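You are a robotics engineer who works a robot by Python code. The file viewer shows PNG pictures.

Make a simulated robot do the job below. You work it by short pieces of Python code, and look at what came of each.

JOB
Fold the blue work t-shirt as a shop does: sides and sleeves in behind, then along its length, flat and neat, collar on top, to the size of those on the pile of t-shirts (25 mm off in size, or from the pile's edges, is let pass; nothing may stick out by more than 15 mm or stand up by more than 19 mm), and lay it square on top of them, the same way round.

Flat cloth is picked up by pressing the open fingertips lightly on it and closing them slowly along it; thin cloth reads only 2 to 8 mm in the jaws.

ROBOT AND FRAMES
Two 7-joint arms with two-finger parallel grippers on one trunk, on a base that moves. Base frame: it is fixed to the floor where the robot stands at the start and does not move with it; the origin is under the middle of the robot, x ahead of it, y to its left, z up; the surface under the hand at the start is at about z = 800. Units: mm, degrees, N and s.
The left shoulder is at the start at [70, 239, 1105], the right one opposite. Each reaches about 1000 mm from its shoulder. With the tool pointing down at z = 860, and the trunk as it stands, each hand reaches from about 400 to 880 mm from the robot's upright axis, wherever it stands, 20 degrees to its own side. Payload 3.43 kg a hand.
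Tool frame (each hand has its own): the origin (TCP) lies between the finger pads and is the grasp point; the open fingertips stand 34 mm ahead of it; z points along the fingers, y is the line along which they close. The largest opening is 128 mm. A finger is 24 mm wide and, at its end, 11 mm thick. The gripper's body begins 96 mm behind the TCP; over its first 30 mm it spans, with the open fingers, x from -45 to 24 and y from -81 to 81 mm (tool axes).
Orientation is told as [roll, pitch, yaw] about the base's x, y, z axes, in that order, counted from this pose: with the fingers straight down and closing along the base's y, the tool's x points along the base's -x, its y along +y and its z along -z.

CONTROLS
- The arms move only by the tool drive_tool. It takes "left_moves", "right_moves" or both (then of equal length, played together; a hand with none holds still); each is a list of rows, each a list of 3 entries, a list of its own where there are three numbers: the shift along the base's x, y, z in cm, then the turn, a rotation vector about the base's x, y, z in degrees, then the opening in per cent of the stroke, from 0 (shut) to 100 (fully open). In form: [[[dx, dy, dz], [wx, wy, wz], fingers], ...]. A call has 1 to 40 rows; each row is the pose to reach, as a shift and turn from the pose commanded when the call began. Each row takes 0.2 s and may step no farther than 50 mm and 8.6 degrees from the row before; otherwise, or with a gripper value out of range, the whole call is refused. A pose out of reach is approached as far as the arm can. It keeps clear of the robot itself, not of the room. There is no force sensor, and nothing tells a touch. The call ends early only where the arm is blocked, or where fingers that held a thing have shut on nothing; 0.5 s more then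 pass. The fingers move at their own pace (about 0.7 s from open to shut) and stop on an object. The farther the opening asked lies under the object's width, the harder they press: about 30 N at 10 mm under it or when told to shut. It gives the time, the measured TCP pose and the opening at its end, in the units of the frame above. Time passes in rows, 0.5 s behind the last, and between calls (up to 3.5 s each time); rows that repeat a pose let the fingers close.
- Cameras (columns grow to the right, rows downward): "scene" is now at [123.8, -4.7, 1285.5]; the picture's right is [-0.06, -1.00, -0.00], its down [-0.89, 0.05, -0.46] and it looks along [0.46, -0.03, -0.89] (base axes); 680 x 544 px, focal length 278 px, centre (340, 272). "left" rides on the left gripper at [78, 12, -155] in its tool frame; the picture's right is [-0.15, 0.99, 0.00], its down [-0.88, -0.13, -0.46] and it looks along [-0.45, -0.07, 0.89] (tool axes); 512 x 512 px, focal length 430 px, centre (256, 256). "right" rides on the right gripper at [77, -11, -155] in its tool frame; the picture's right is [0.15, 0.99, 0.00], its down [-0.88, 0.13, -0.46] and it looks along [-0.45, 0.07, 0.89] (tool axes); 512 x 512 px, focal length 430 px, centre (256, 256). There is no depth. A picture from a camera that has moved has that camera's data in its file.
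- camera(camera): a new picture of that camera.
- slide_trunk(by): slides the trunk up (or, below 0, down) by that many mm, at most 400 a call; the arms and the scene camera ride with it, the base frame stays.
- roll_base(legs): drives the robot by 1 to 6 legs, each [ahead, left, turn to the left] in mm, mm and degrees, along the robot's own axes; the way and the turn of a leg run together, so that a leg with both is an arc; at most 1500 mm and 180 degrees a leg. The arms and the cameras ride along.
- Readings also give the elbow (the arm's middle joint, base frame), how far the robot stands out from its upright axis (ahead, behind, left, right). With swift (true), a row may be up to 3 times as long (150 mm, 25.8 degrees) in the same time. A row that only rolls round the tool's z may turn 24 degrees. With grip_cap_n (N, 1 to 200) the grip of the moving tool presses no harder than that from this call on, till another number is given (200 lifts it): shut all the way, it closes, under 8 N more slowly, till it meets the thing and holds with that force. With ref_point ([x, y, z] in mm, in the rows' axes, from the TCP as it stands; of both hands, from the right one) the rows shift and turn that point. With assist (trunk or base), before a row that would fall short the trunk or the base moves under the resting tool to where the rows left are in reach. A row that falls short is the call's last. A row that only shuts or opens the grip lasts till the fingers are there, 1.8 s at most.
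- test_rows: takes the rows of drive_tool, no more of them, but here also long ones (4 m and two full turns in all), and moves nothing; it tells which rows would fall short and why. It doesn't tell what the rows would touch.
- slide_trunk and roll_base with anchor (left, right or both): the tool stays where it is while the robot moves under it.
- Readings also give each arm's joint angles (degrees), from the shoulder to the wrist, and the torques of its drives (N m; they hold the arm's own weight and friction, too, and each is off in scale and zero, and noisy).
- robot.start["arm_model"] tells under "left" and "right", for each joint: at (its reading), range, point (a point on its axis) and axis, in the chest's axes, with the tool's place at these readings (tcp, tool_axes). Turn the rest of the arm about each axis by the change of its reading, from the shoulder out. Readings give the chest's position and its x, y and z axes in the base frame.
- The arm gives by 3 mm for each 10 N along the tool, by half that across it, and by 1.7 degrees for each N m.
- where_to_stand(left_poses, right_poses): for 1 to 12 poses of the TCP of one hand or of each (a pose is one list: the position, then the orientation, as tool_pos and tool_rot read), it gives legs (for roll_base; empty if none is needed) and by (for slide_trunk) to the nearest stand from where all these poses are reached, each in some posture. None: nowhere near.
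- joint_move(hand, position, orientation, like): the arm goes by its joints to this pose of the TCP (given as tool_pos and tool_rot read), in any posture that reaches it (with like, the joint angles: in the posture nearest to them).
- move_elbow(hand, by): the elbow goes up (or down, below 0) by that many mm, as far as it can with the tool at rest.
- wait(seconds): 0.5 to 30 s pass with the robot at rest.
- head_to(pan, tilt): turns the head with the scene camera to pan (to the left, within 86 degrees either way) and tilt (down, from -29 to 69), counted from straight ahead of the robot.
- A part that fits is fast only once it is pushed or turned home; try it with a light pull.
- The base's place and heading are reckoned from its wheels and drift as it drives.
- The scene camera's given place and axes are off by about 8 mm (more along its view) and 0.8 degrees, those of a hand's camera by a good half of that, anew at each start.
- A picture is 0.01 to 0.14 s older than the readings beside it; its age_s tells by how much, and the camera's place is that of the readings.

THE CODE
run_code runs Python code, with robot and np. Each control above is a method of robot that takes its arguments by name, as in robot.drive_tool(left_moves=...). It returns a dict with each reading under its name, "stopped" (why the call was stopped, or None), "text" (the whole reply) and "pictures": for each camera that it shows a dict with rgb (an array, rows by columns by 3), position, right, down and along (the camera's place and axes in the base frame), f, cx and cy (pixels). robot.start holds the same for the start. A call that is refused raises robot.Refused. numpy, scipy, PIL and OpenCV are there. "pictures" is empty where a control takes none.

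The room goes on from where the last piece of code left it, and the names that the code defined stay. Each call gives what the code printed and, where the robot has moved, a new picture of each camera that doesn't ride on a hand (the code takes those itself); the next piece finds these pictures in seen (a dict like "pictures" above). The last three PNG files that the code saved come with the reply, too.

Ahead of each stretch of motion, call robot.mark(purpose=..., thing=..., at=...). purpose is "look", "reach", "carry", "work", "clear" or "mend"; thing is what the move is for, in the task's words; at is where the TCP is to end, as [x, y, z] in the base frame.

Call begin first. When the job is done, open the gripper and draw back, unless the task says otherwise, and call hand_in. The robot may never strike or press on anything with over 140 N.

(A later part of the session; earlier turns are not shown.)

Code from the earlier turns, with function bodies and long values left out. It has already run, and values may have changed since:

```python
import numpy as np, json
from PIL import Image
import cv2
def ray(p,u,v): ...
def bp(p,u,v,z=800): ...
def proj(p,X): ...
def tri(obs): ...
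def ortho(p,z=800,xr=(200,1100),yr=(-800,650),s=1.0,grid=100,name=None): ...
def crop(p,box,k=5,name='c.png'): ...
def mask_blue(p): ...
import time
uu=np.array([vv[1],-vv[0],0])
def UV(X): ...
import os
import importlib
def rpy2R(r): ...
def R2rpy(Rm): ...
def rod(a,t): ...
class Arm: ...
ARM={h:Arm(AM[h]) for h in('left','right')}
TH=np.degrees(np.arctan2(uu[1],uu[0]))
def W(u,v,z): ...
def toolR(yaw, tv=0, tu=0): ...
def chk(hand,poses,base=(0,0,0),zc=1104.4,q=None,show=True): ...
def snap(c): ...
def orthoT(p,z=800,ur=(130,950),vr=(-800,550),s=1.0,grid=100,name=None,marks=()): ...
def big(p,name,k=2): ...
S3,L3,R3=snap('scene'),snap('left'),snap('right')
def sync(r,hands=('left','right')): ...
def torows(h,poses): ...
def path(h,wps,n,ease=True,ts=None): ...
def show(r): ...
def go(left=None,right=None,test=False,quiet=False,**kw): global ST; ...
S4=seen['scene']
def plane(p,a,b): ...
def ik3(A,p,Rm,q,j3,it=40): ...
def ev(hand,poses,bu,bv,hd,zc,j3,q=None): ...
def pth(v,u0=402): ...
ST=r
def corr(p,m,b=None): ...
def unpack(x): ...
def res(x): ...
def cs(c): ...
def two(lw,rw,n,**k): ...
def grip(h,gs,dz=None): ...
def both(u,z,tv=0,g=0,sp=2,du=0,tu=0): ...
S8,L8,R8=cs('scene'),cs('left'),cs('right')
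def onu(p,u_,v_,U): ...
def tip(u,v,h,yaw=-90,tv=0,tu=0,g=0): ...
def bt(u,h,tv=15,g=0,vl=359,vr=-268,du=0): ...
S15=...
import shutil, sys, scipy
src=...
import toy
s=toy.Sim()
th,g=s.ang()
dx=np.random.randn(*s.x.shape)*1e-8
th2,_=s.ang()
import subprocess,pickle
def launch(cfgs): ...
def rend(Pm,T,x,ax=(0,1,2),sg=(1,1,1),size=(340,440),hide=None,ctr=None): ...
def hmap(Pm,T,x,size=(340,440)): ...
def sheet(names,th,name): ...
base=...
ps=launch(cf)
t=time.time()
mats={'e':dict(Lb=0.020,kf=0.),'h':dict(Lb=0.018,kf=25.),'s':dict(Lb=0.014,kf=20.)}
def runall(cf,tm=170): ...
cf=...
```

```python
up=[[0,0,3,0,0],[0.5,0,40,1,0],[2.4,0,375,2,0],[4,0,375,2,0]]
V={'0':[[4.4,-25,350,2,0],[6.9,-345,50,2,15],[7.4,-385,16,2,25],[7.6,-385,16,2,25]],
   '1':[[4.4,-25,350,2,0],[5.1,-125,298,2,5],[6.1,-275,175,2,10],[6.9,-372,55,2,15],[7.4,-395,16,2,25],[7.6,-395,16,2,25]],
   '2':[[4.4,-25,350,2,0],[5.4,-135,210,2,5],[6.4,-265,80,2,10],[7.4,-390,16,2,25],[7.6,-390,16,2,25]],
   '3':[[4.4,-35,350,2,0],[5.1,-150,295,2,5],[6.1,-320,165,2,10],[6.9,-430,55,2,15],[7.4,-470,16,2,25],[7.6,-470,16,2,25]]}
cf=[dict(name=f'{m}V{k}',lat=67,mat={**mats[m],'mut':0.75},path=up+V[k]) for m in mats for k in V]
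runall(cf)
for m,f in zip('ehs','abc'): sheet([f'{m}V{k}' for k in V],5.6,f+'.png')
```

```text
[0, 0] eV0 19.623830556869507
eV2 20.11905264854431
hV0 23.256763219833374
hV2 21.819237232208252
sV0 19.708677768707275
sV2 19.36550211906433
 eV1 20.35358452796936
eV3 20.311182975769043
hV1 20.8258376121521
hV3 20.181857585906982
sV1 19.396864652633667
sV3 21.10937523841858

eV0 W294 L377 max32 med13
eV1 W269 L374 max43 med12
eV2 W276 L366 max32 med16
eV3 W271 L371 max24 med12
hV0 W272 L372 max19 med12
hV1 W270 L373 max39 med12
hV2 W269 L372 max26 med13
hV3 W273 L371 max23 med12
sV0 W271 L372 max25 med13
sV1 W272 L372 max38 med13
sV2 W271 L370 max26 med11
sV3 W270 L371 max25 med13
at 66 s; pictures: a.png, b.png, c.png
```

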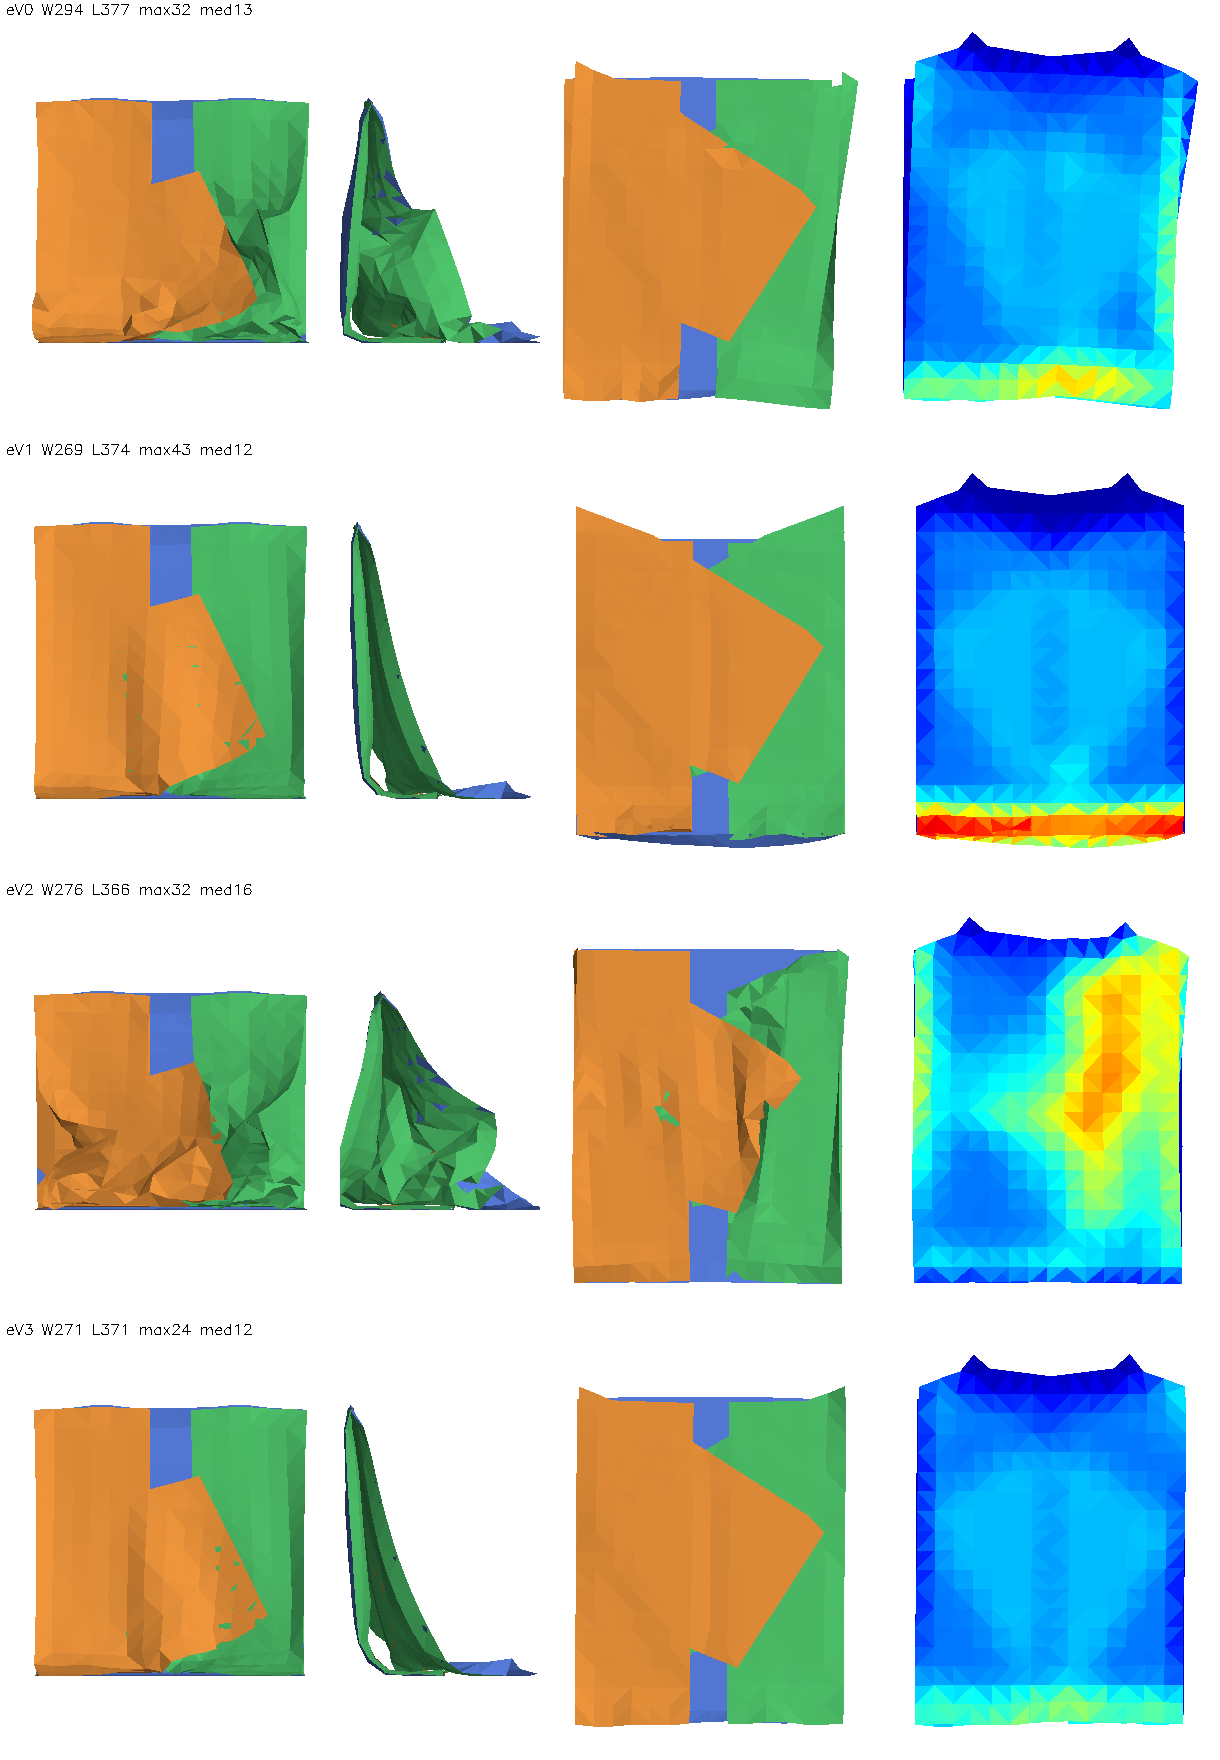

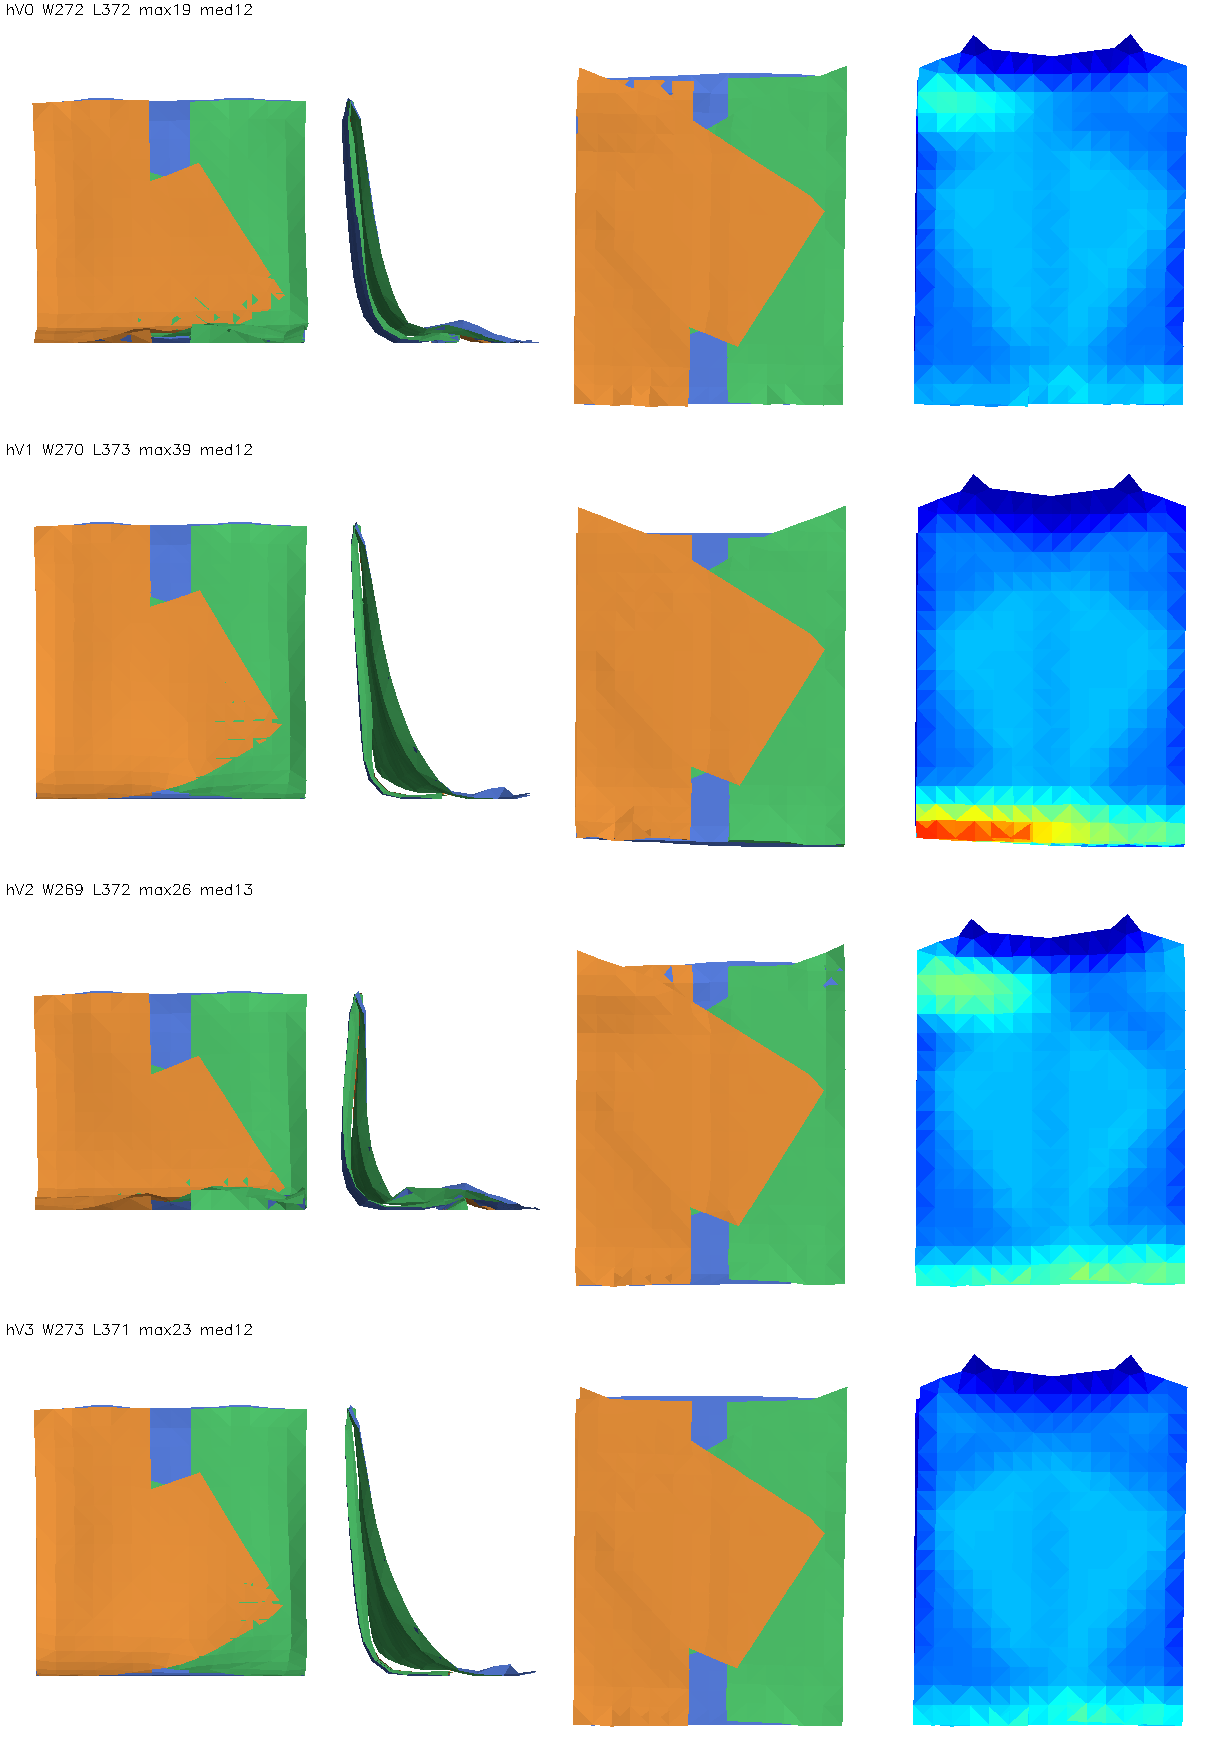

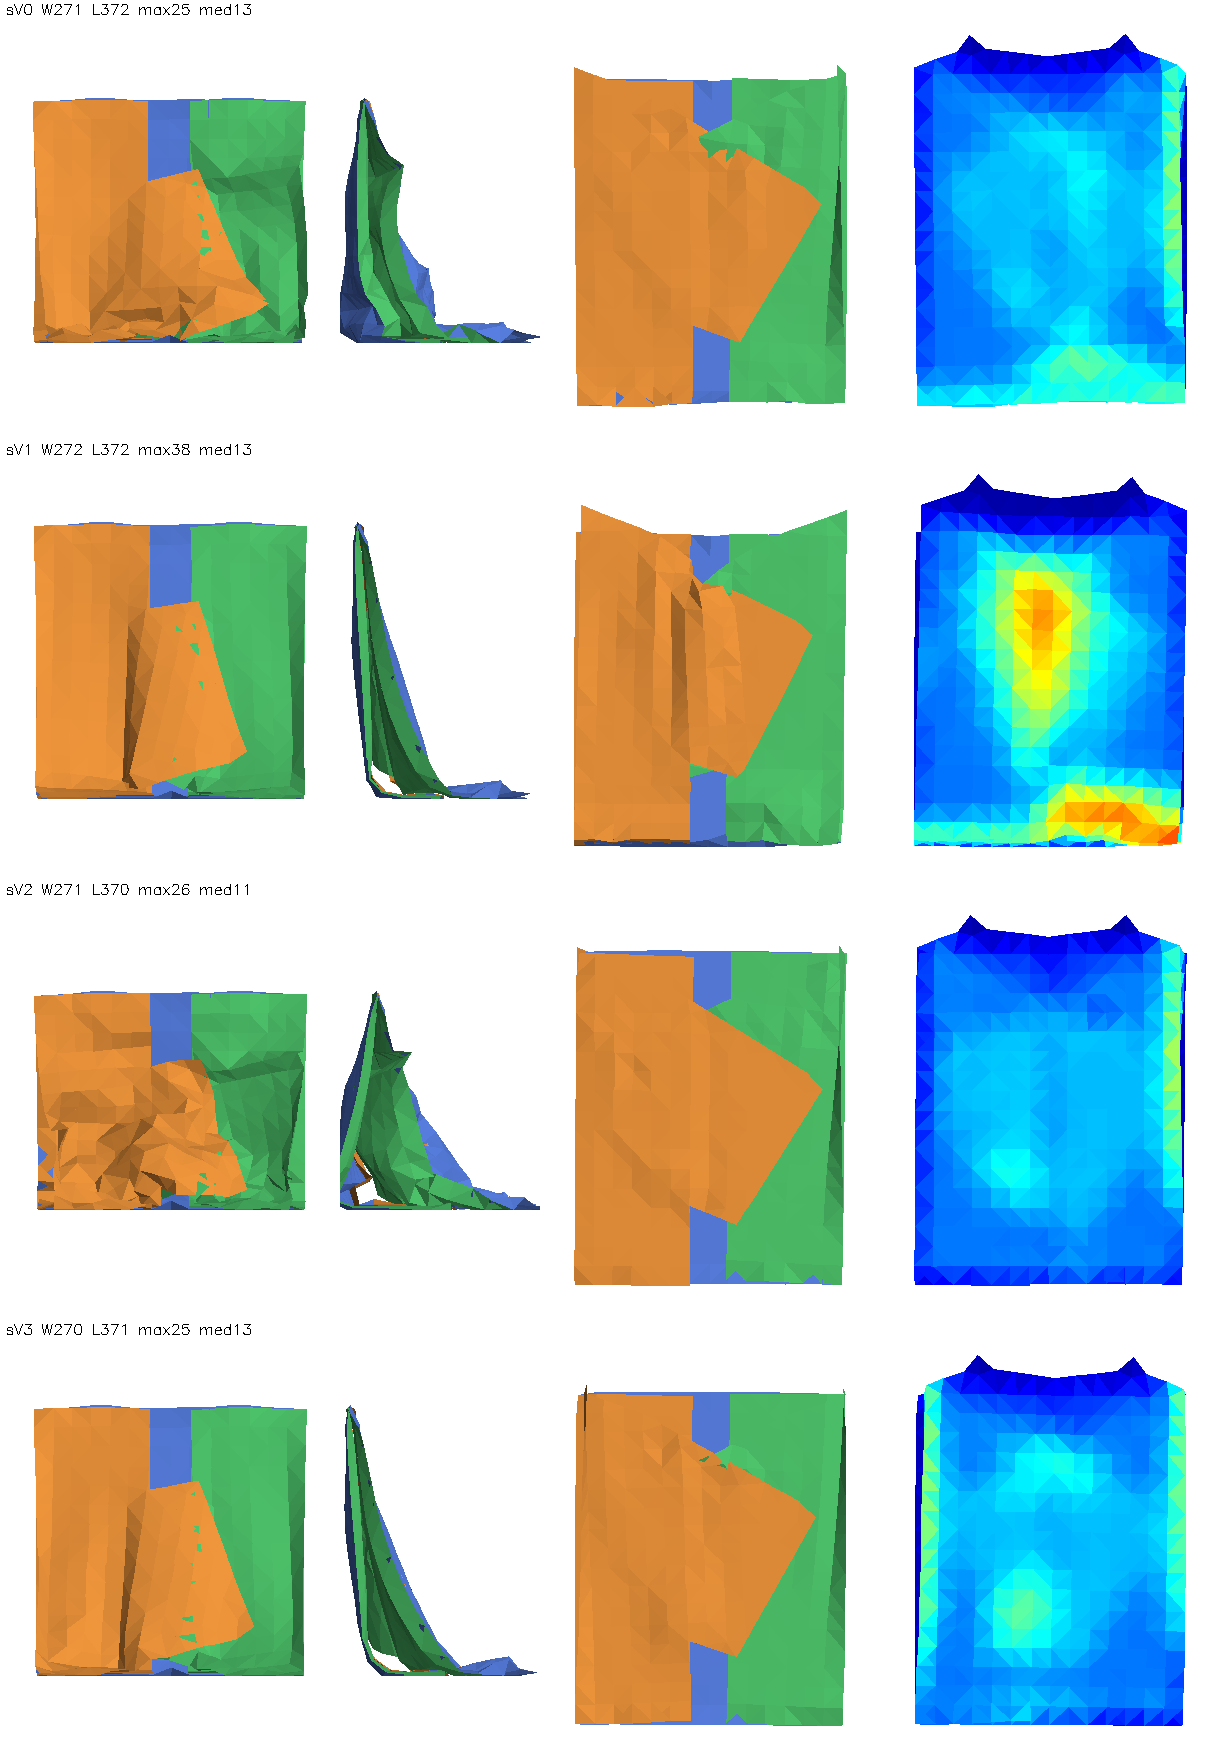

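```python
def pair(u,v,h,psi=0,lean=0,sp=140,g=0,tl=5,tr=7,yl=-180,yr=-180):
    """both hands on the mid-length line; psi turns the pair about z, lean>0 tips the fingers toward the collar"""
    Rz=rod([0,0,1],np.radians(psi)); Rl=rod(uu,np.radians(lean)); out=[]
    for s_,yaw,tv in((1,yl,-tl),(-1,yr,tr)):
        Rm=Rz@Rl@toolR(yaw,tv); out.append((W(u,v,800+h)+Rz@uu*s_*sp/2-34*Rm[:,2],Rm,g))
    return out
for tl,tr,yr in((0,0,-180),(3,5,-180),(5,7,-180),(8,10,-180),(0,0,0)):
    a=pair(431,43,100,-2,g=56,tl=tl,tr=tr,yr=yr); b=pair(431,43,6,-2,g=56,tl=tl,tr=tr,yr=yr); c=pair(431,43,380,-2,g=56,tl=tl,tr=tr,yr=yr)
    print(tl,tr,yr); go([a[0],b[0],c[0]],[a[1],b[1],c[1]],test=True)
def seq(ps,bu,bv,hd,zc,q0,j3s=(-105,-105)):
    for i,h in enumerate(('left','right')):
        o=ev(h,[p[i][:2] for p in ps],bu,bv,hd,zc,j3s[i],q=np.array(q0[i],float)); print('  ',h,[(round(x[0]),round(x[1]),int(x[2]),round(x[3]),round(x[5][6])) for x in o])
q0=[ST['left_joint angles'],ST['right_joint angles']]
ps=[pair(431,43,100,45),pair(431,43,6,-2),pair(431,43,380,-2),pair(420,-80,380,45),pair(400,-195,380,92)]
seq(ps,-98,-195,0,1324,q0)
for bu,zc in((-98,1324),(-98,1200),(-60,1324),(-60,1200)):
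    print(bu,zc)
    seq([pair(400,-497,380,92),pair(270,-497,360,92,10),pair(330,-497,325,92,10),pair(500,-497,195,92,10),pair(650,-497,45,92,15),pair(650,-497,45,92,25)],bu,-497,0,zc,[[100,30,-105,110,90,-85,30],[100,30,-105,110,-90,85,0]])
```

```text
0 0 -180
every row is in reach
3 5 -180
every row is in reach
5 7 -180
every row is in reach
8 10 -180
every row is in reach
0 0 0
every row is in reach
   left [(0, 42, 3, 340, -85), (0, 42, 3, 267, -130), (0, 24, 6, 290, -129), (0, 31, 6, 271, -73), (0, 29, 4, 223, -7)]
   right [(0, 17, 2, -356, 57), (0, 6, 2, -280, 100), (0, 6, 2, -279, 95), (0, 32, 4, -478, 50), (0, 29, 4, -621, -13)]
-98 1324
   left [(0, 29, 4, -79, -7), (0, 13, 4, -73, 4), (0, 22, 4, -73, -2), (0, 39, 6, -120, -26), (25, 0, 4, -314, -77), (70, 0, 4, -308, -76)]
   right [(0, 29, 4, -923, -13), (0, 14, 4, -927, -1), (0, 23, 4, -926, -8), (0, 40, 6, -876, -31), (30, 0, 4, -682, -81), (75, 0, 4, -685, -80)]
-98 1200
   left [(0, 34, 6, -90, -15), (0, 22, 4, -73, -7), (0, 29, 4, -78, -10), (0, 33, 6, -119, -27), (1, 8, 4, -338, -71), (49, 4, 4, -299, -72)]
   right [(0, 35, 6, -911, -21), (0, 23, 4, -926, -12), (0, 29, 4, -921, -15), (0, 34, 6, -876, -32), (7, 0, 4, -679, -80), (54, 0, 4, -683, -78)]
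-60 1324
   left [(0, 22, 4, -75, -1), (0, 8, 4, -79, 10), (0, 16, 4, -73, 4), (0, 40, 6, -103, -19), (0, 24, 2, -281, -62), (36, 0, 4, -313, -76)]
   right [(0, 23, 4, -928, -7), (0, 8, 4, -923, 4), (0, 16, 4, -928, -2), (0, 41, 6, -893, -25), (0, 20, 4, -697, -70), (38, 20, 4, -656, -69)]
-60 1200
   left [(0, 32, 4, -82, -12), (0, 17, 4, -72, -4), (0, 23, 4, -73, -6), (0, 35, 6, -103, -21), (0, 29, 6, -229, -52), (10, 14, 6, -359, -67)]
   right [(0, 32, 4, -920, -17), (0, 17, 4, -928, -9), (0, 23, 4, -926, -11), (0, 36, 6, -893, -26), (0, 28, 6, -759, -58), (17, 14, 6, -635, -71)]
at 66 s; pictures: scene
```

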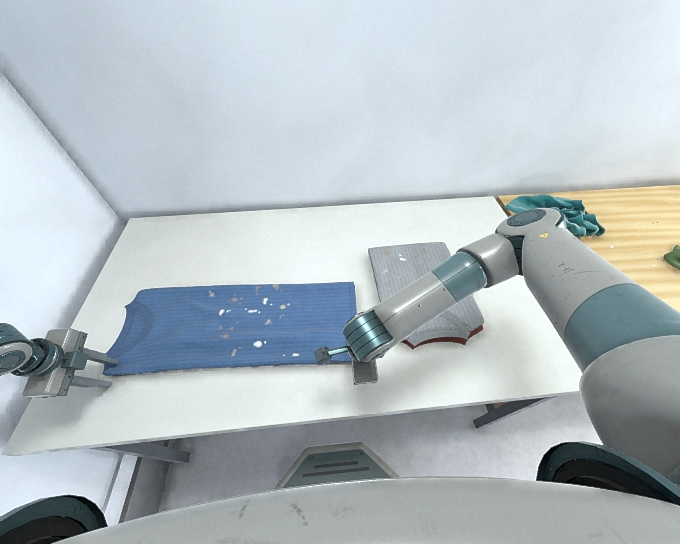

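```python
crop(S8,(290,105,410,290),7,'c1.png')
for nm,px in {'camout':(602,385),'cambot':(625,418),'camtop':(630,368),'cyl_l':(686,395),'cyl_r':(768,395),'j6_l':(680,290),'j6top':(730,238),'body_l':(692,440),'body_r':(758,440),'block':(772,430)}.items():
    X=onu(S8,px[0]/2,px[1]/2,409); print(nm,'tool x %.0f, behind tcp %.0f'%(UV(X)[1]+269.4,X[2]-1080.8))
crop(S3,(390,0,610,220),5,'c2.png'); crop(S4,(40,90,220,280),6,'c3.png')
```

```text
camout tool x 98, behind tcp 171
cambot tool x 82, behind tcp 136
camtop tool x 75, behind tcp 185
cyl_l tool x 30, behind tcp 157
cyl_r tool x -39, behind tcp 153
j6_l tool x 36, behind tcp 246
j6top tool x 3, behind tcp 280
body_l tool x 24, behind tcp 108
body_r tool x -36, behind tcp 103
block tool x -48, behind tcp 114
at 66 s; pictures: c1.png, c2.png, c3.png
```

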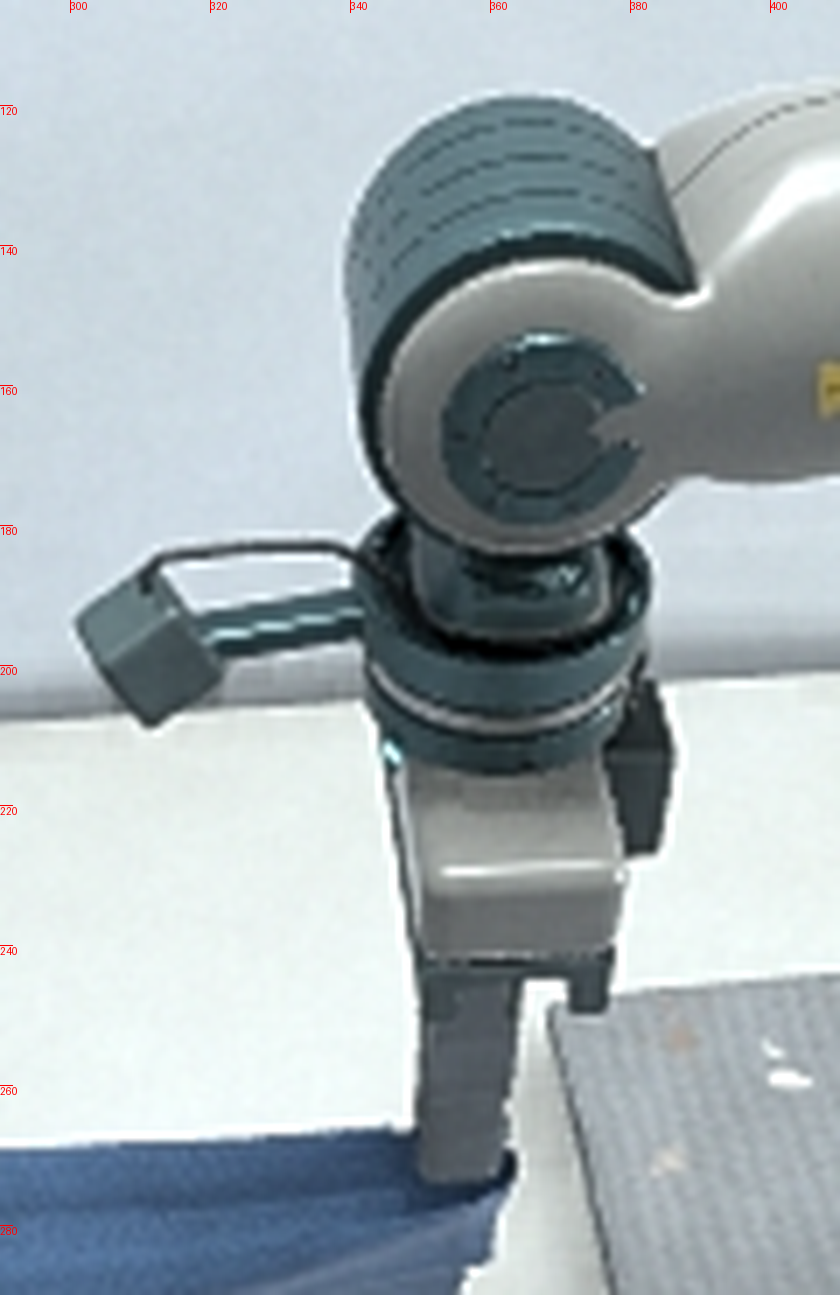

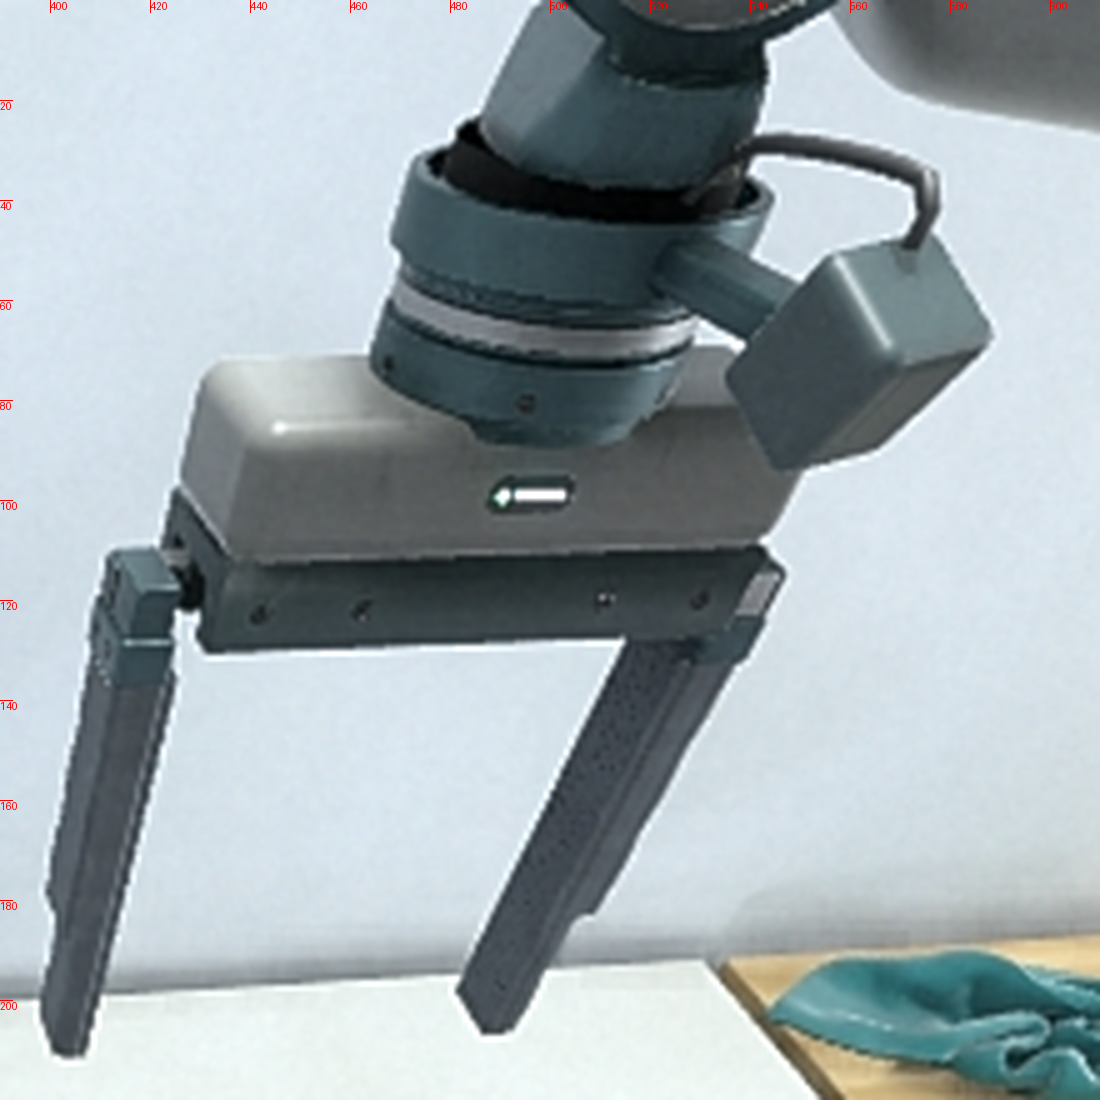

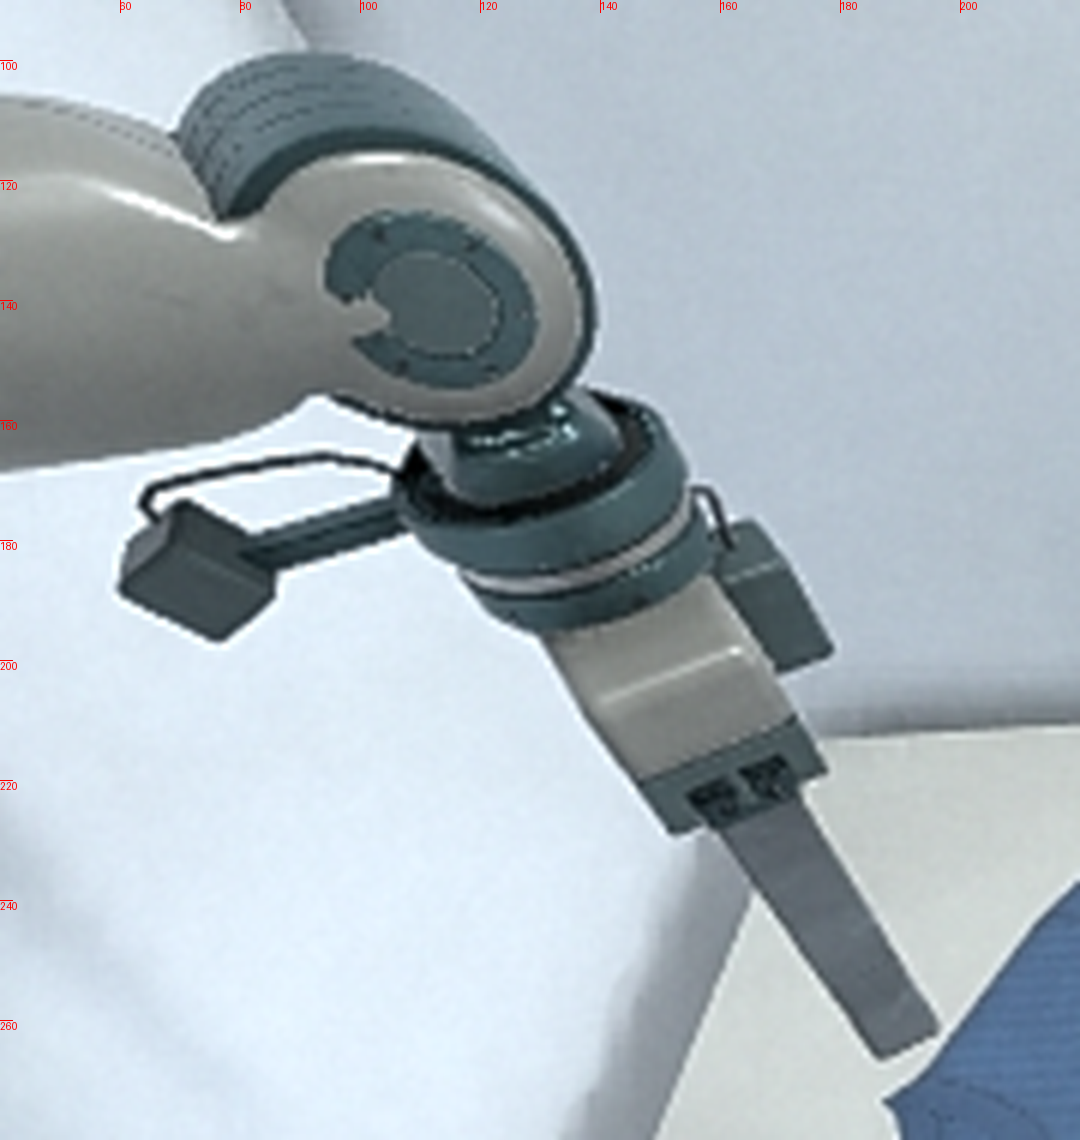

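```python
def balls(hand,q,bu,bv,hd,zc):
    p,Rm,Ps,As=ARM[hand].fk(q); B=[]
    for f in np.linspace(0,1,12): B.append((*(Ps[1]+(Ps[3]-Ps[1])*f),62,0))
    for f in np.linspace(0,1,14): B.append((*(Ps[3]+(Ps[5]-Ps[3])*f),62-18*f,1))
    for s_ in(-18,18): B.append((*(Ps[5]+As[5]*s_),42,2))
    B.append((*(p+Rm@[0,0,-165]),38,3)); B.append((*(p+Rm@[80,0,-163]),25,4)); B.append((*(p+Rm@[-30,0,-130]),20,5))
    for y in np.linspace(-60,60,7): B.append((*(p+Rm@[-3,y,-118]),28,6))
    for z in np.linspace(-90,25,6): B.append((*(p+Rm@[0,0,z]),18,7))
    B=np.array(B); B[:,:3]=B[:,:3]@rod([0,0,1],np.radians(TH+hd)).T+W(bu,bv,zc); return B
def gap(ql,qr,*st):
    a,b=balls('left',ql,*st),balls('right',qr,*st); D=np.linalg.norm(a[:,None,:3]-b[None,:,:3],axis=2)-a[:,None,3]-b[None,:,3]; i,j=np.unravel_index(D.argmin(),D.shape); return round(D.min()),int(a[i,4]),int(b[j,4])
def seq2(ps,st,q0,j3s=(-108,-108)):
    o=[ev(h,[p[i][:2] for p in ps],*st,j3s[i],q=np.array(q0[i],float)) for i,h in enumerate(('left','right'))]
    for a,b in zip(*o): print('   gap',gap(a[5],b[5],*st),'L',round(a[0]),round(a[1]),int(a[2]),round(a[3]),'R',round(b[0]),round(b[1]),int(b[2]),round(b[3]))
ps=[pair(431,43,100,45),pair(431,43,100,-2),pair(431,43,6,-2),pair(431,43,200,-2),pair(431,43,380,-2),pair(425,-20,380,22),pair(420,-80,380,45),pair(400,-195,380,92)]
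for j3s in((-108,-108),(-95,-120),(-120,-95)):
    print(j3s); seq2(ps,(-98,-195,0,1324),q0,j3s)
```

```text
(-108, -108)
   gap (34, 5, 4) L 0 39 3 338 R 0 16 2 -351
   gap (34, 5, 4) L 0 39 3 283 R 0 5 2 -275
   gap (34, 5, 4) L 0 39 3 264 R 0 6 2 -276
   gap (34, 5, 4) L 0 37 6 293 R 0 5 2 -271
   gap (28, 1, 4) L 0 25 6 288 R 0 5 2 -274
   gap (34, 5, 4) L 0 29 6 278 R 0 19 2 -375
   gap (34, 5, 4) L 0 33 6 268 R 0 32 4 -473
   gap (34, 5, 4) L 0 29 4 219 R 0 29 4 -617
(-95, -120)
   gap (34, 5, 4) L 0 39 6 343 R 0 11 2 -321
   gap (34, 5, 4) L 0 34 6 290 R 0 1 2 -246
   gap (34, 5, 4) L 0 40 6 271 R 0 2 2 -252
   gap (34, 5, 4) L 0 28 6 300 R 1 0 2 -241
   gap (24, 1, 4) L 0 18 6 295 R 0 0 2 -244
   gap (34, 5, 4) L 0 21 6 285 R 0 14 2 -340
   gap (34, 5, 4) L 0 24 6 276 R 0 27 3 -441
   gap (34, 5, 4) L 0 29 4 230 R 0 27 3 -595
(-120, -95)
   gap (34, 5, 4) L 0 27 3 327 R 0 18 2 -367
   gap (34, 5, 4) L 0 27 3 269 R 0 8 2 -290
   gap (34, 5, 4) L 0 27 3 250 R 0 8 2 -289
   gap (34, 5, 4) L 0 27 3 279 R 0 7 2 -288
   gap (27, 1, 2) L 0 27 3 273 R 0 8 2 -289
   gap (34, 5, 4) L 0 27 3 262 R 0 22 2 -392
   gap (34, 5, 4) L 0 27 3 252 R 0 32 4 -489
   gap (34, 5, 4) L 0 27 3 197 R 0 29 4 -628
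at 66 s; pictures: none, as the robot has not moved
```

```python
pre=pair(431,42.5,75,-1.9,g=56)
midl=tip(470,140,110,yaw=-165,tv=-4,g=56); midr=tip(335,-55,110,yaw=-165,tv=7,g=56)
wl=[tip(310,357,45,tv=8,g=44),midl,pre[0]]; wr=[tip(283,-266,45,tv=9,g=44),midr,pre[1]]
pl,pr=two(wl,wr,22,ts=[0,0.1,0.74,1])
seq2(list(zip(pl,pr))[8::2],(-98,-195,0,1324),q0,(-112,-112))
t=go(pl,pr,test=True)
if 'short' not in t['text']:
    robot.mark(purpose="reach",thing="blue work t-shirt, middle of its length",at=list(pair(431,42.5,6,-1.9)[0][0]))
    r=go(pl,pr)
    S16,L16,R16=cs('scene'),cs('left'),cs('right'); big(S16,'s.png'); big(L16,'l.png'); big(R16,'r.png')
```

```text
gap (305, 0, 2) L 0 33 4 452 R 0 18 4 -495
   gap (266, 6, 4) L 0 35 3 429 R 0 24 4 -451
   gap (192, 6, 4) L 0 35 3 398 R 0 24 2 -408
   gap (130, 6, 4) L 0 35 3 366 R 0 18 2 -369
   gap (83, 6, 4) L 0 35 3 337 R 0 14 2 -335
   gap (54, 5, 4) L 0 35 3 305 R 0 9 2 -301
   gap (35, 5, 4) L 0 35 3 280 R 0 5 2 -274
every row is in reach
t 71.2 stopped None stands out [720.0, 300.0, 560.0, 310.0] chest z 1320.9
left uvz [502.8  39.1 911. ] meas-cmd [-1.1 -1.   2.1] rot [0.4, -5.0, 167.7] grip 57.0 elbow [ 322.  279. 1282.] 
   q [85.6, 37.6, -110.3, 92.9, 89.4, -69.8, -126.4] tq [28.94, 0.44, 5.66, -0.42, 0.35, -0.33, 0.2]
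right uvz [355.8  43.3 909.4] meas-cmd [-1.1 -1.6  0.7] rot [0.2, 7.1, 167.4] grip 55.4 elbow [ 330. -295. 1141.] 
   q [63.6, -14.9, -89.8, 82.3, -123.6, 94.4, 97.8] tq [32.21, -8.4, 10.22, 4.49, -0.04, 0.04, -0.12]
at 71 s; pictures: scene, s.png, l.png, r.png
```

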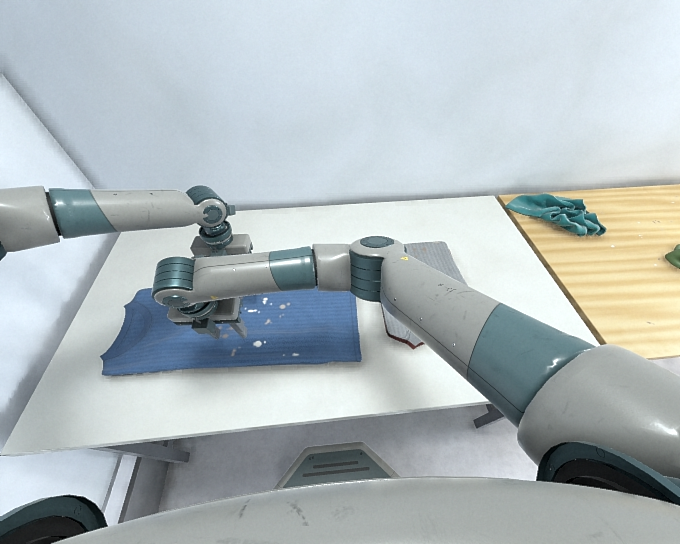

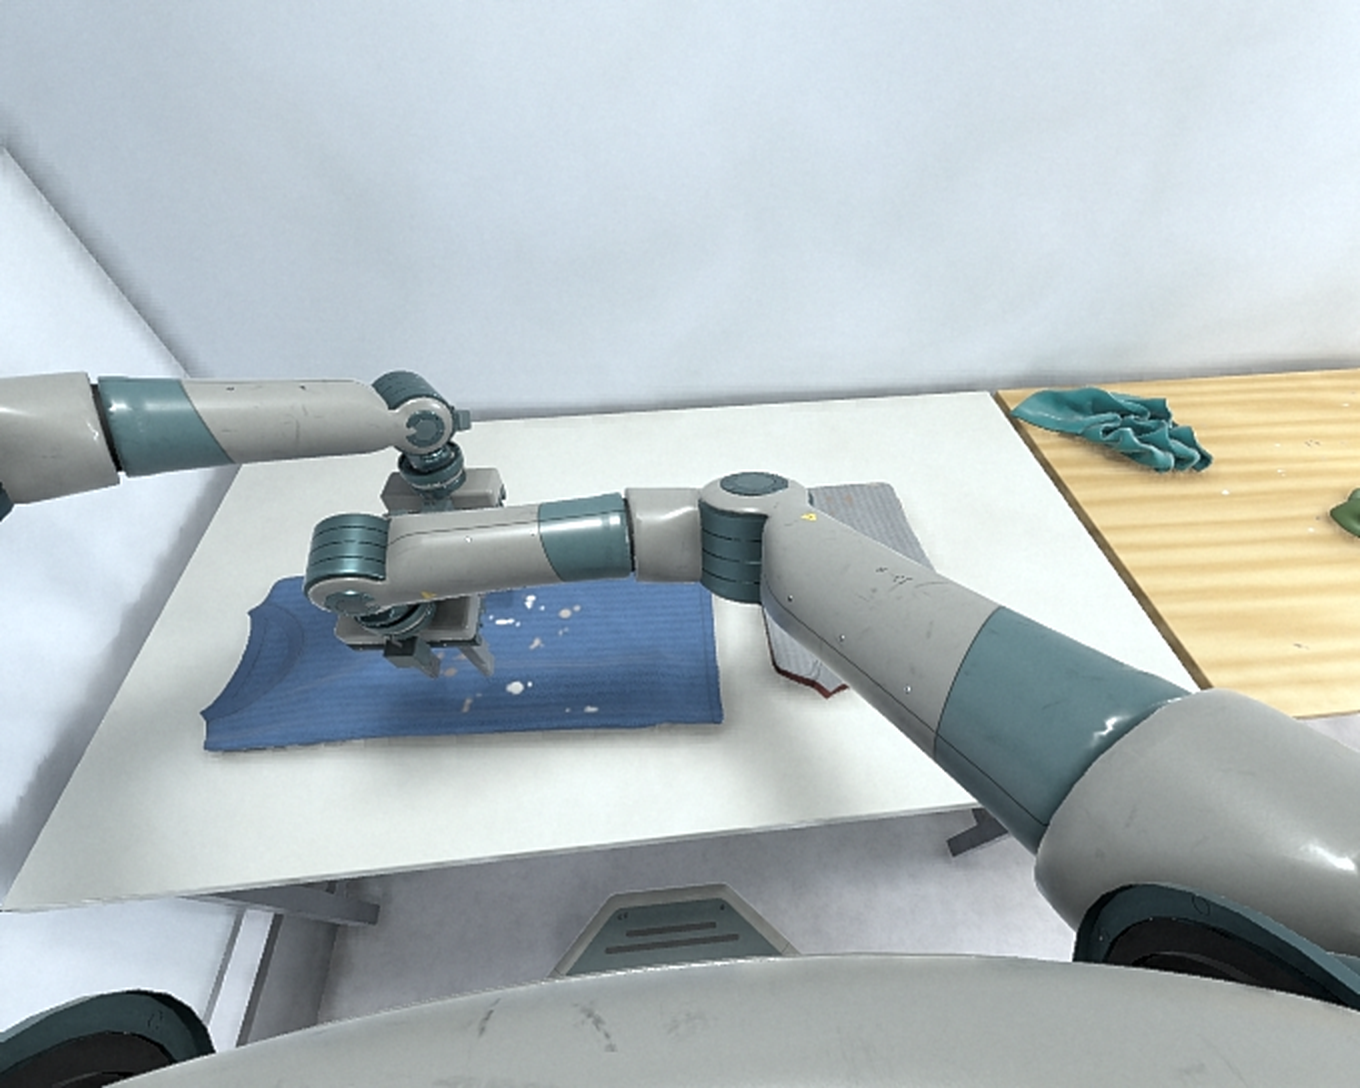

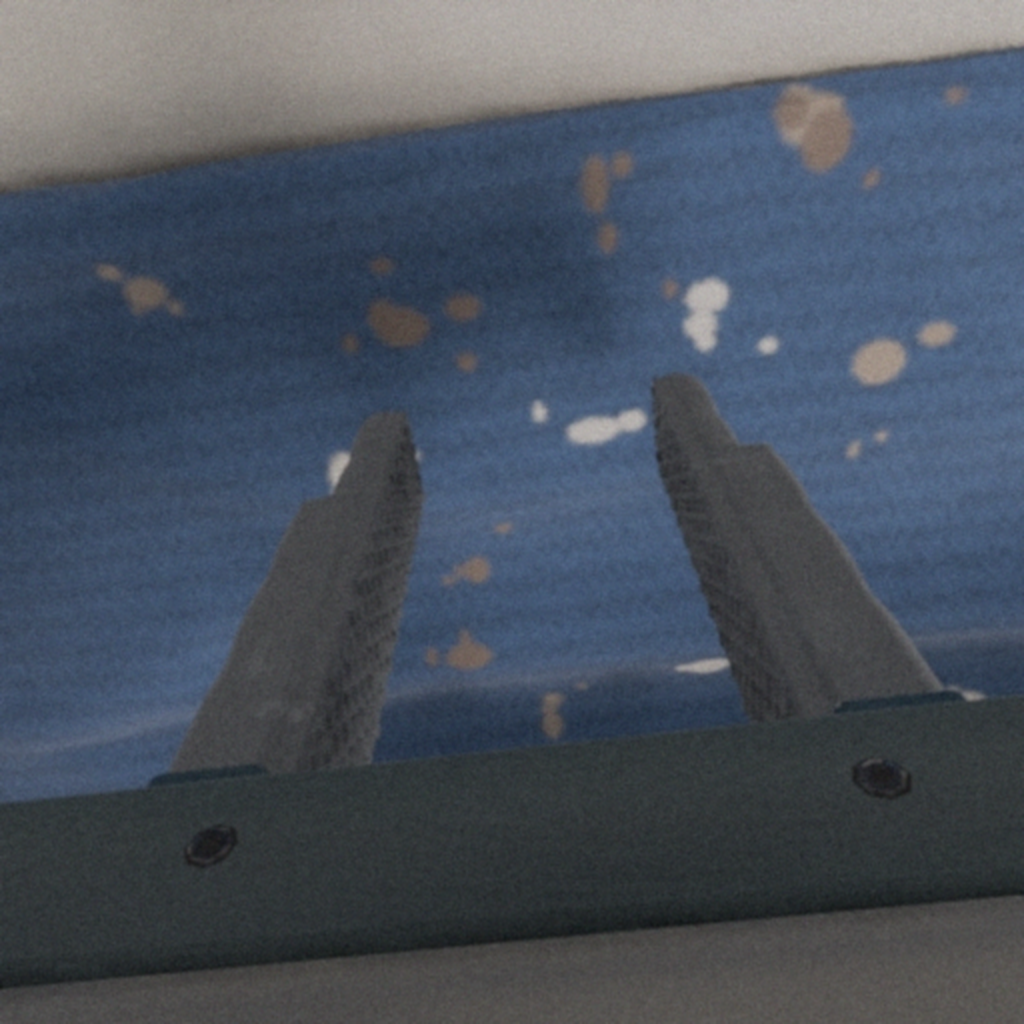

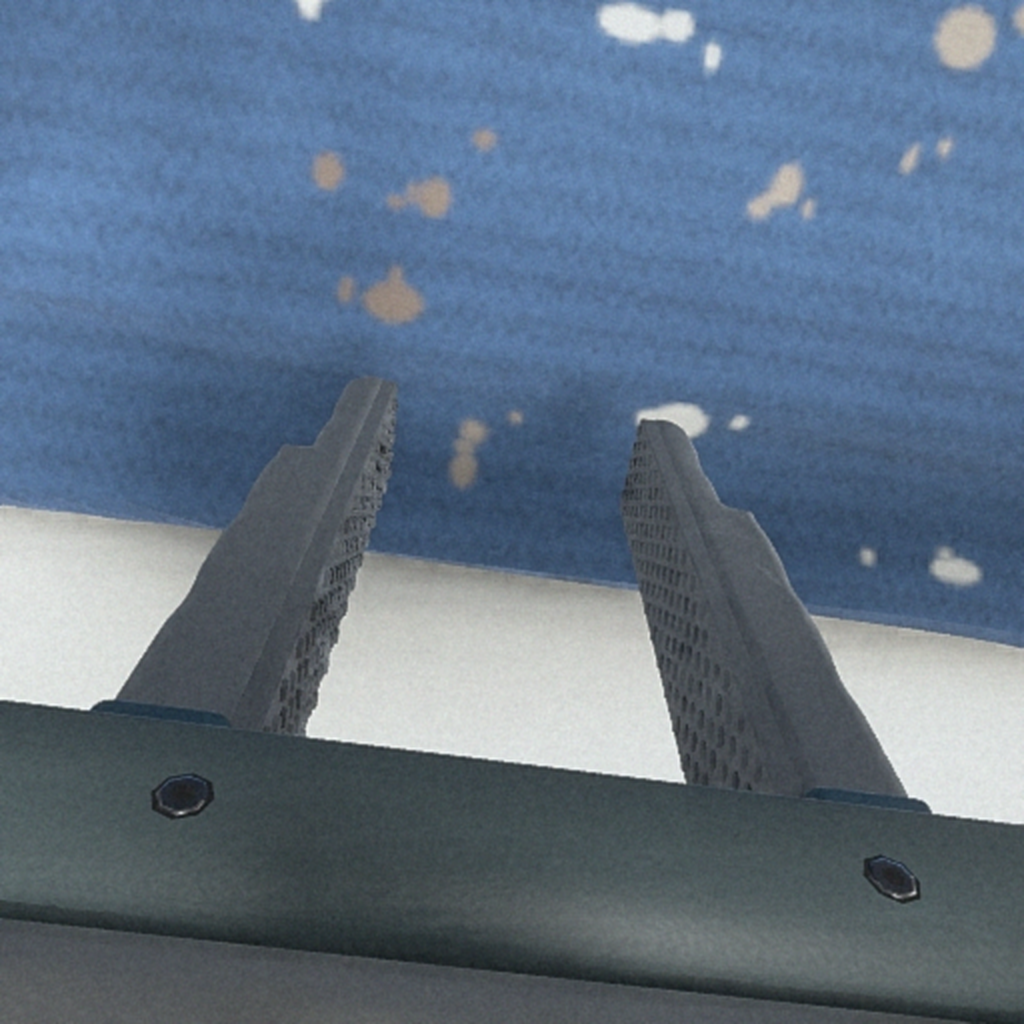

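```python
c15=lambda x,y:(2*(90+x/5),2*(270+y/5))
T2={'tan4':{'L':(468,655),'R':(393,301),'S':c15(677,331)},
'sp522':{'L':(474,570),'R':(432,197),'S':c15(706,292)},
'sp540':{'L':(504,528),'R':(484,139)},
'wlong':{'L':(594,429),'R':(630,22)},
'tan':{'L':(879,361),'R':(965,38),'S':c15(964,184)},
'dbl':{'L':(553,725),'R':(463,470),'S':c15(717,420)},
'dbl2':{'L':(581,686),'R':(515,418)},
'white1':{'L':(703,666),'R':(674,418),'S':c15(838,370)},
'white2':{'R':(955,568),'S':c15(1028,423)},
'tan2':{'L':(399,324),'S':c15(723,148)},
'tan3':{'L':(146,294),'S':c15(609,123)},
'wtop':{'L':(707,295),'S':c15(879,149)},
'farspot':{'L':(826,135),'S':c15(931,88)},
'sm':{'L':(853,450),'R':(910,159)}}
cm_={'L':L16,'R':R16,'S':S15}
for n,o in T2.items():
    X,e=tri([(cm_[k],p[0]/2,p[1]/2) for k,p in o.items()]); print(n,UV(X).round(1),X[2].round(1),np.round(e,1))
for px in[(100,180),(520,118),(900,65)]: print('far edge',UV(bp(L16,px[0]/2,px[1]/2,806)).round())
for px in[(100,515),(500,567),(900,625)]: print('near edge',UV(bp(R16,px[0]/2,px[1]/2,812)).round(),UV(bp(R16,px[0]/2,px[1]/2,820)).round())
orthoT(S16,z=808,ur=(230,670),vr=(-350,450),s=1.8,grid=50,name='o.png')
```

```text
tan4 [384.5  79.8] 817.4 [0.9 0.6 0.6]
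sp522 [413.7  72.1] 805.1 [0.9 0.5 0.8]
sp540 [431.1  57.9] 806.8 [0.9 0.9]
wlong [464.7  21.8] 807.5 [0.8 0.8]
tan [472.  -70.3] 806.6 [0.6 0.4 0.2]
dbl [334.5  54.2] 809.8 [0.6 1.1 0.6]
dbl2 [352.5  40.3] 808.5 [0.6 0.6]
white1 [357.7  -8.1] 811.3 [0.6 1.  0.7]
white2 [ 318.8 -110.6] 811.0 [0.2 0.2]
tan2 [509.9  76.5] 805.9 [0.7 0.7]
tan3 [532.7 148.2] 807.6 [0.7 0.7]
wtop [502.2 -17.7] 805.1 [0.6 0.6]
farspot [542.4 -49.2] 810.8 [2.2 2.2]
sm [440.3 -64.1] 805.5 [0.4 0.4]
far edge [565. 148.]
far edge [561.  30.]
far edge [557. -72.]
near edge [308. 168.] [311. 165.]
near edge [303.  40.] [307.  41.]
near edge [296. -97.] [300. -93.]
at 71 s; pictures: o.png
```

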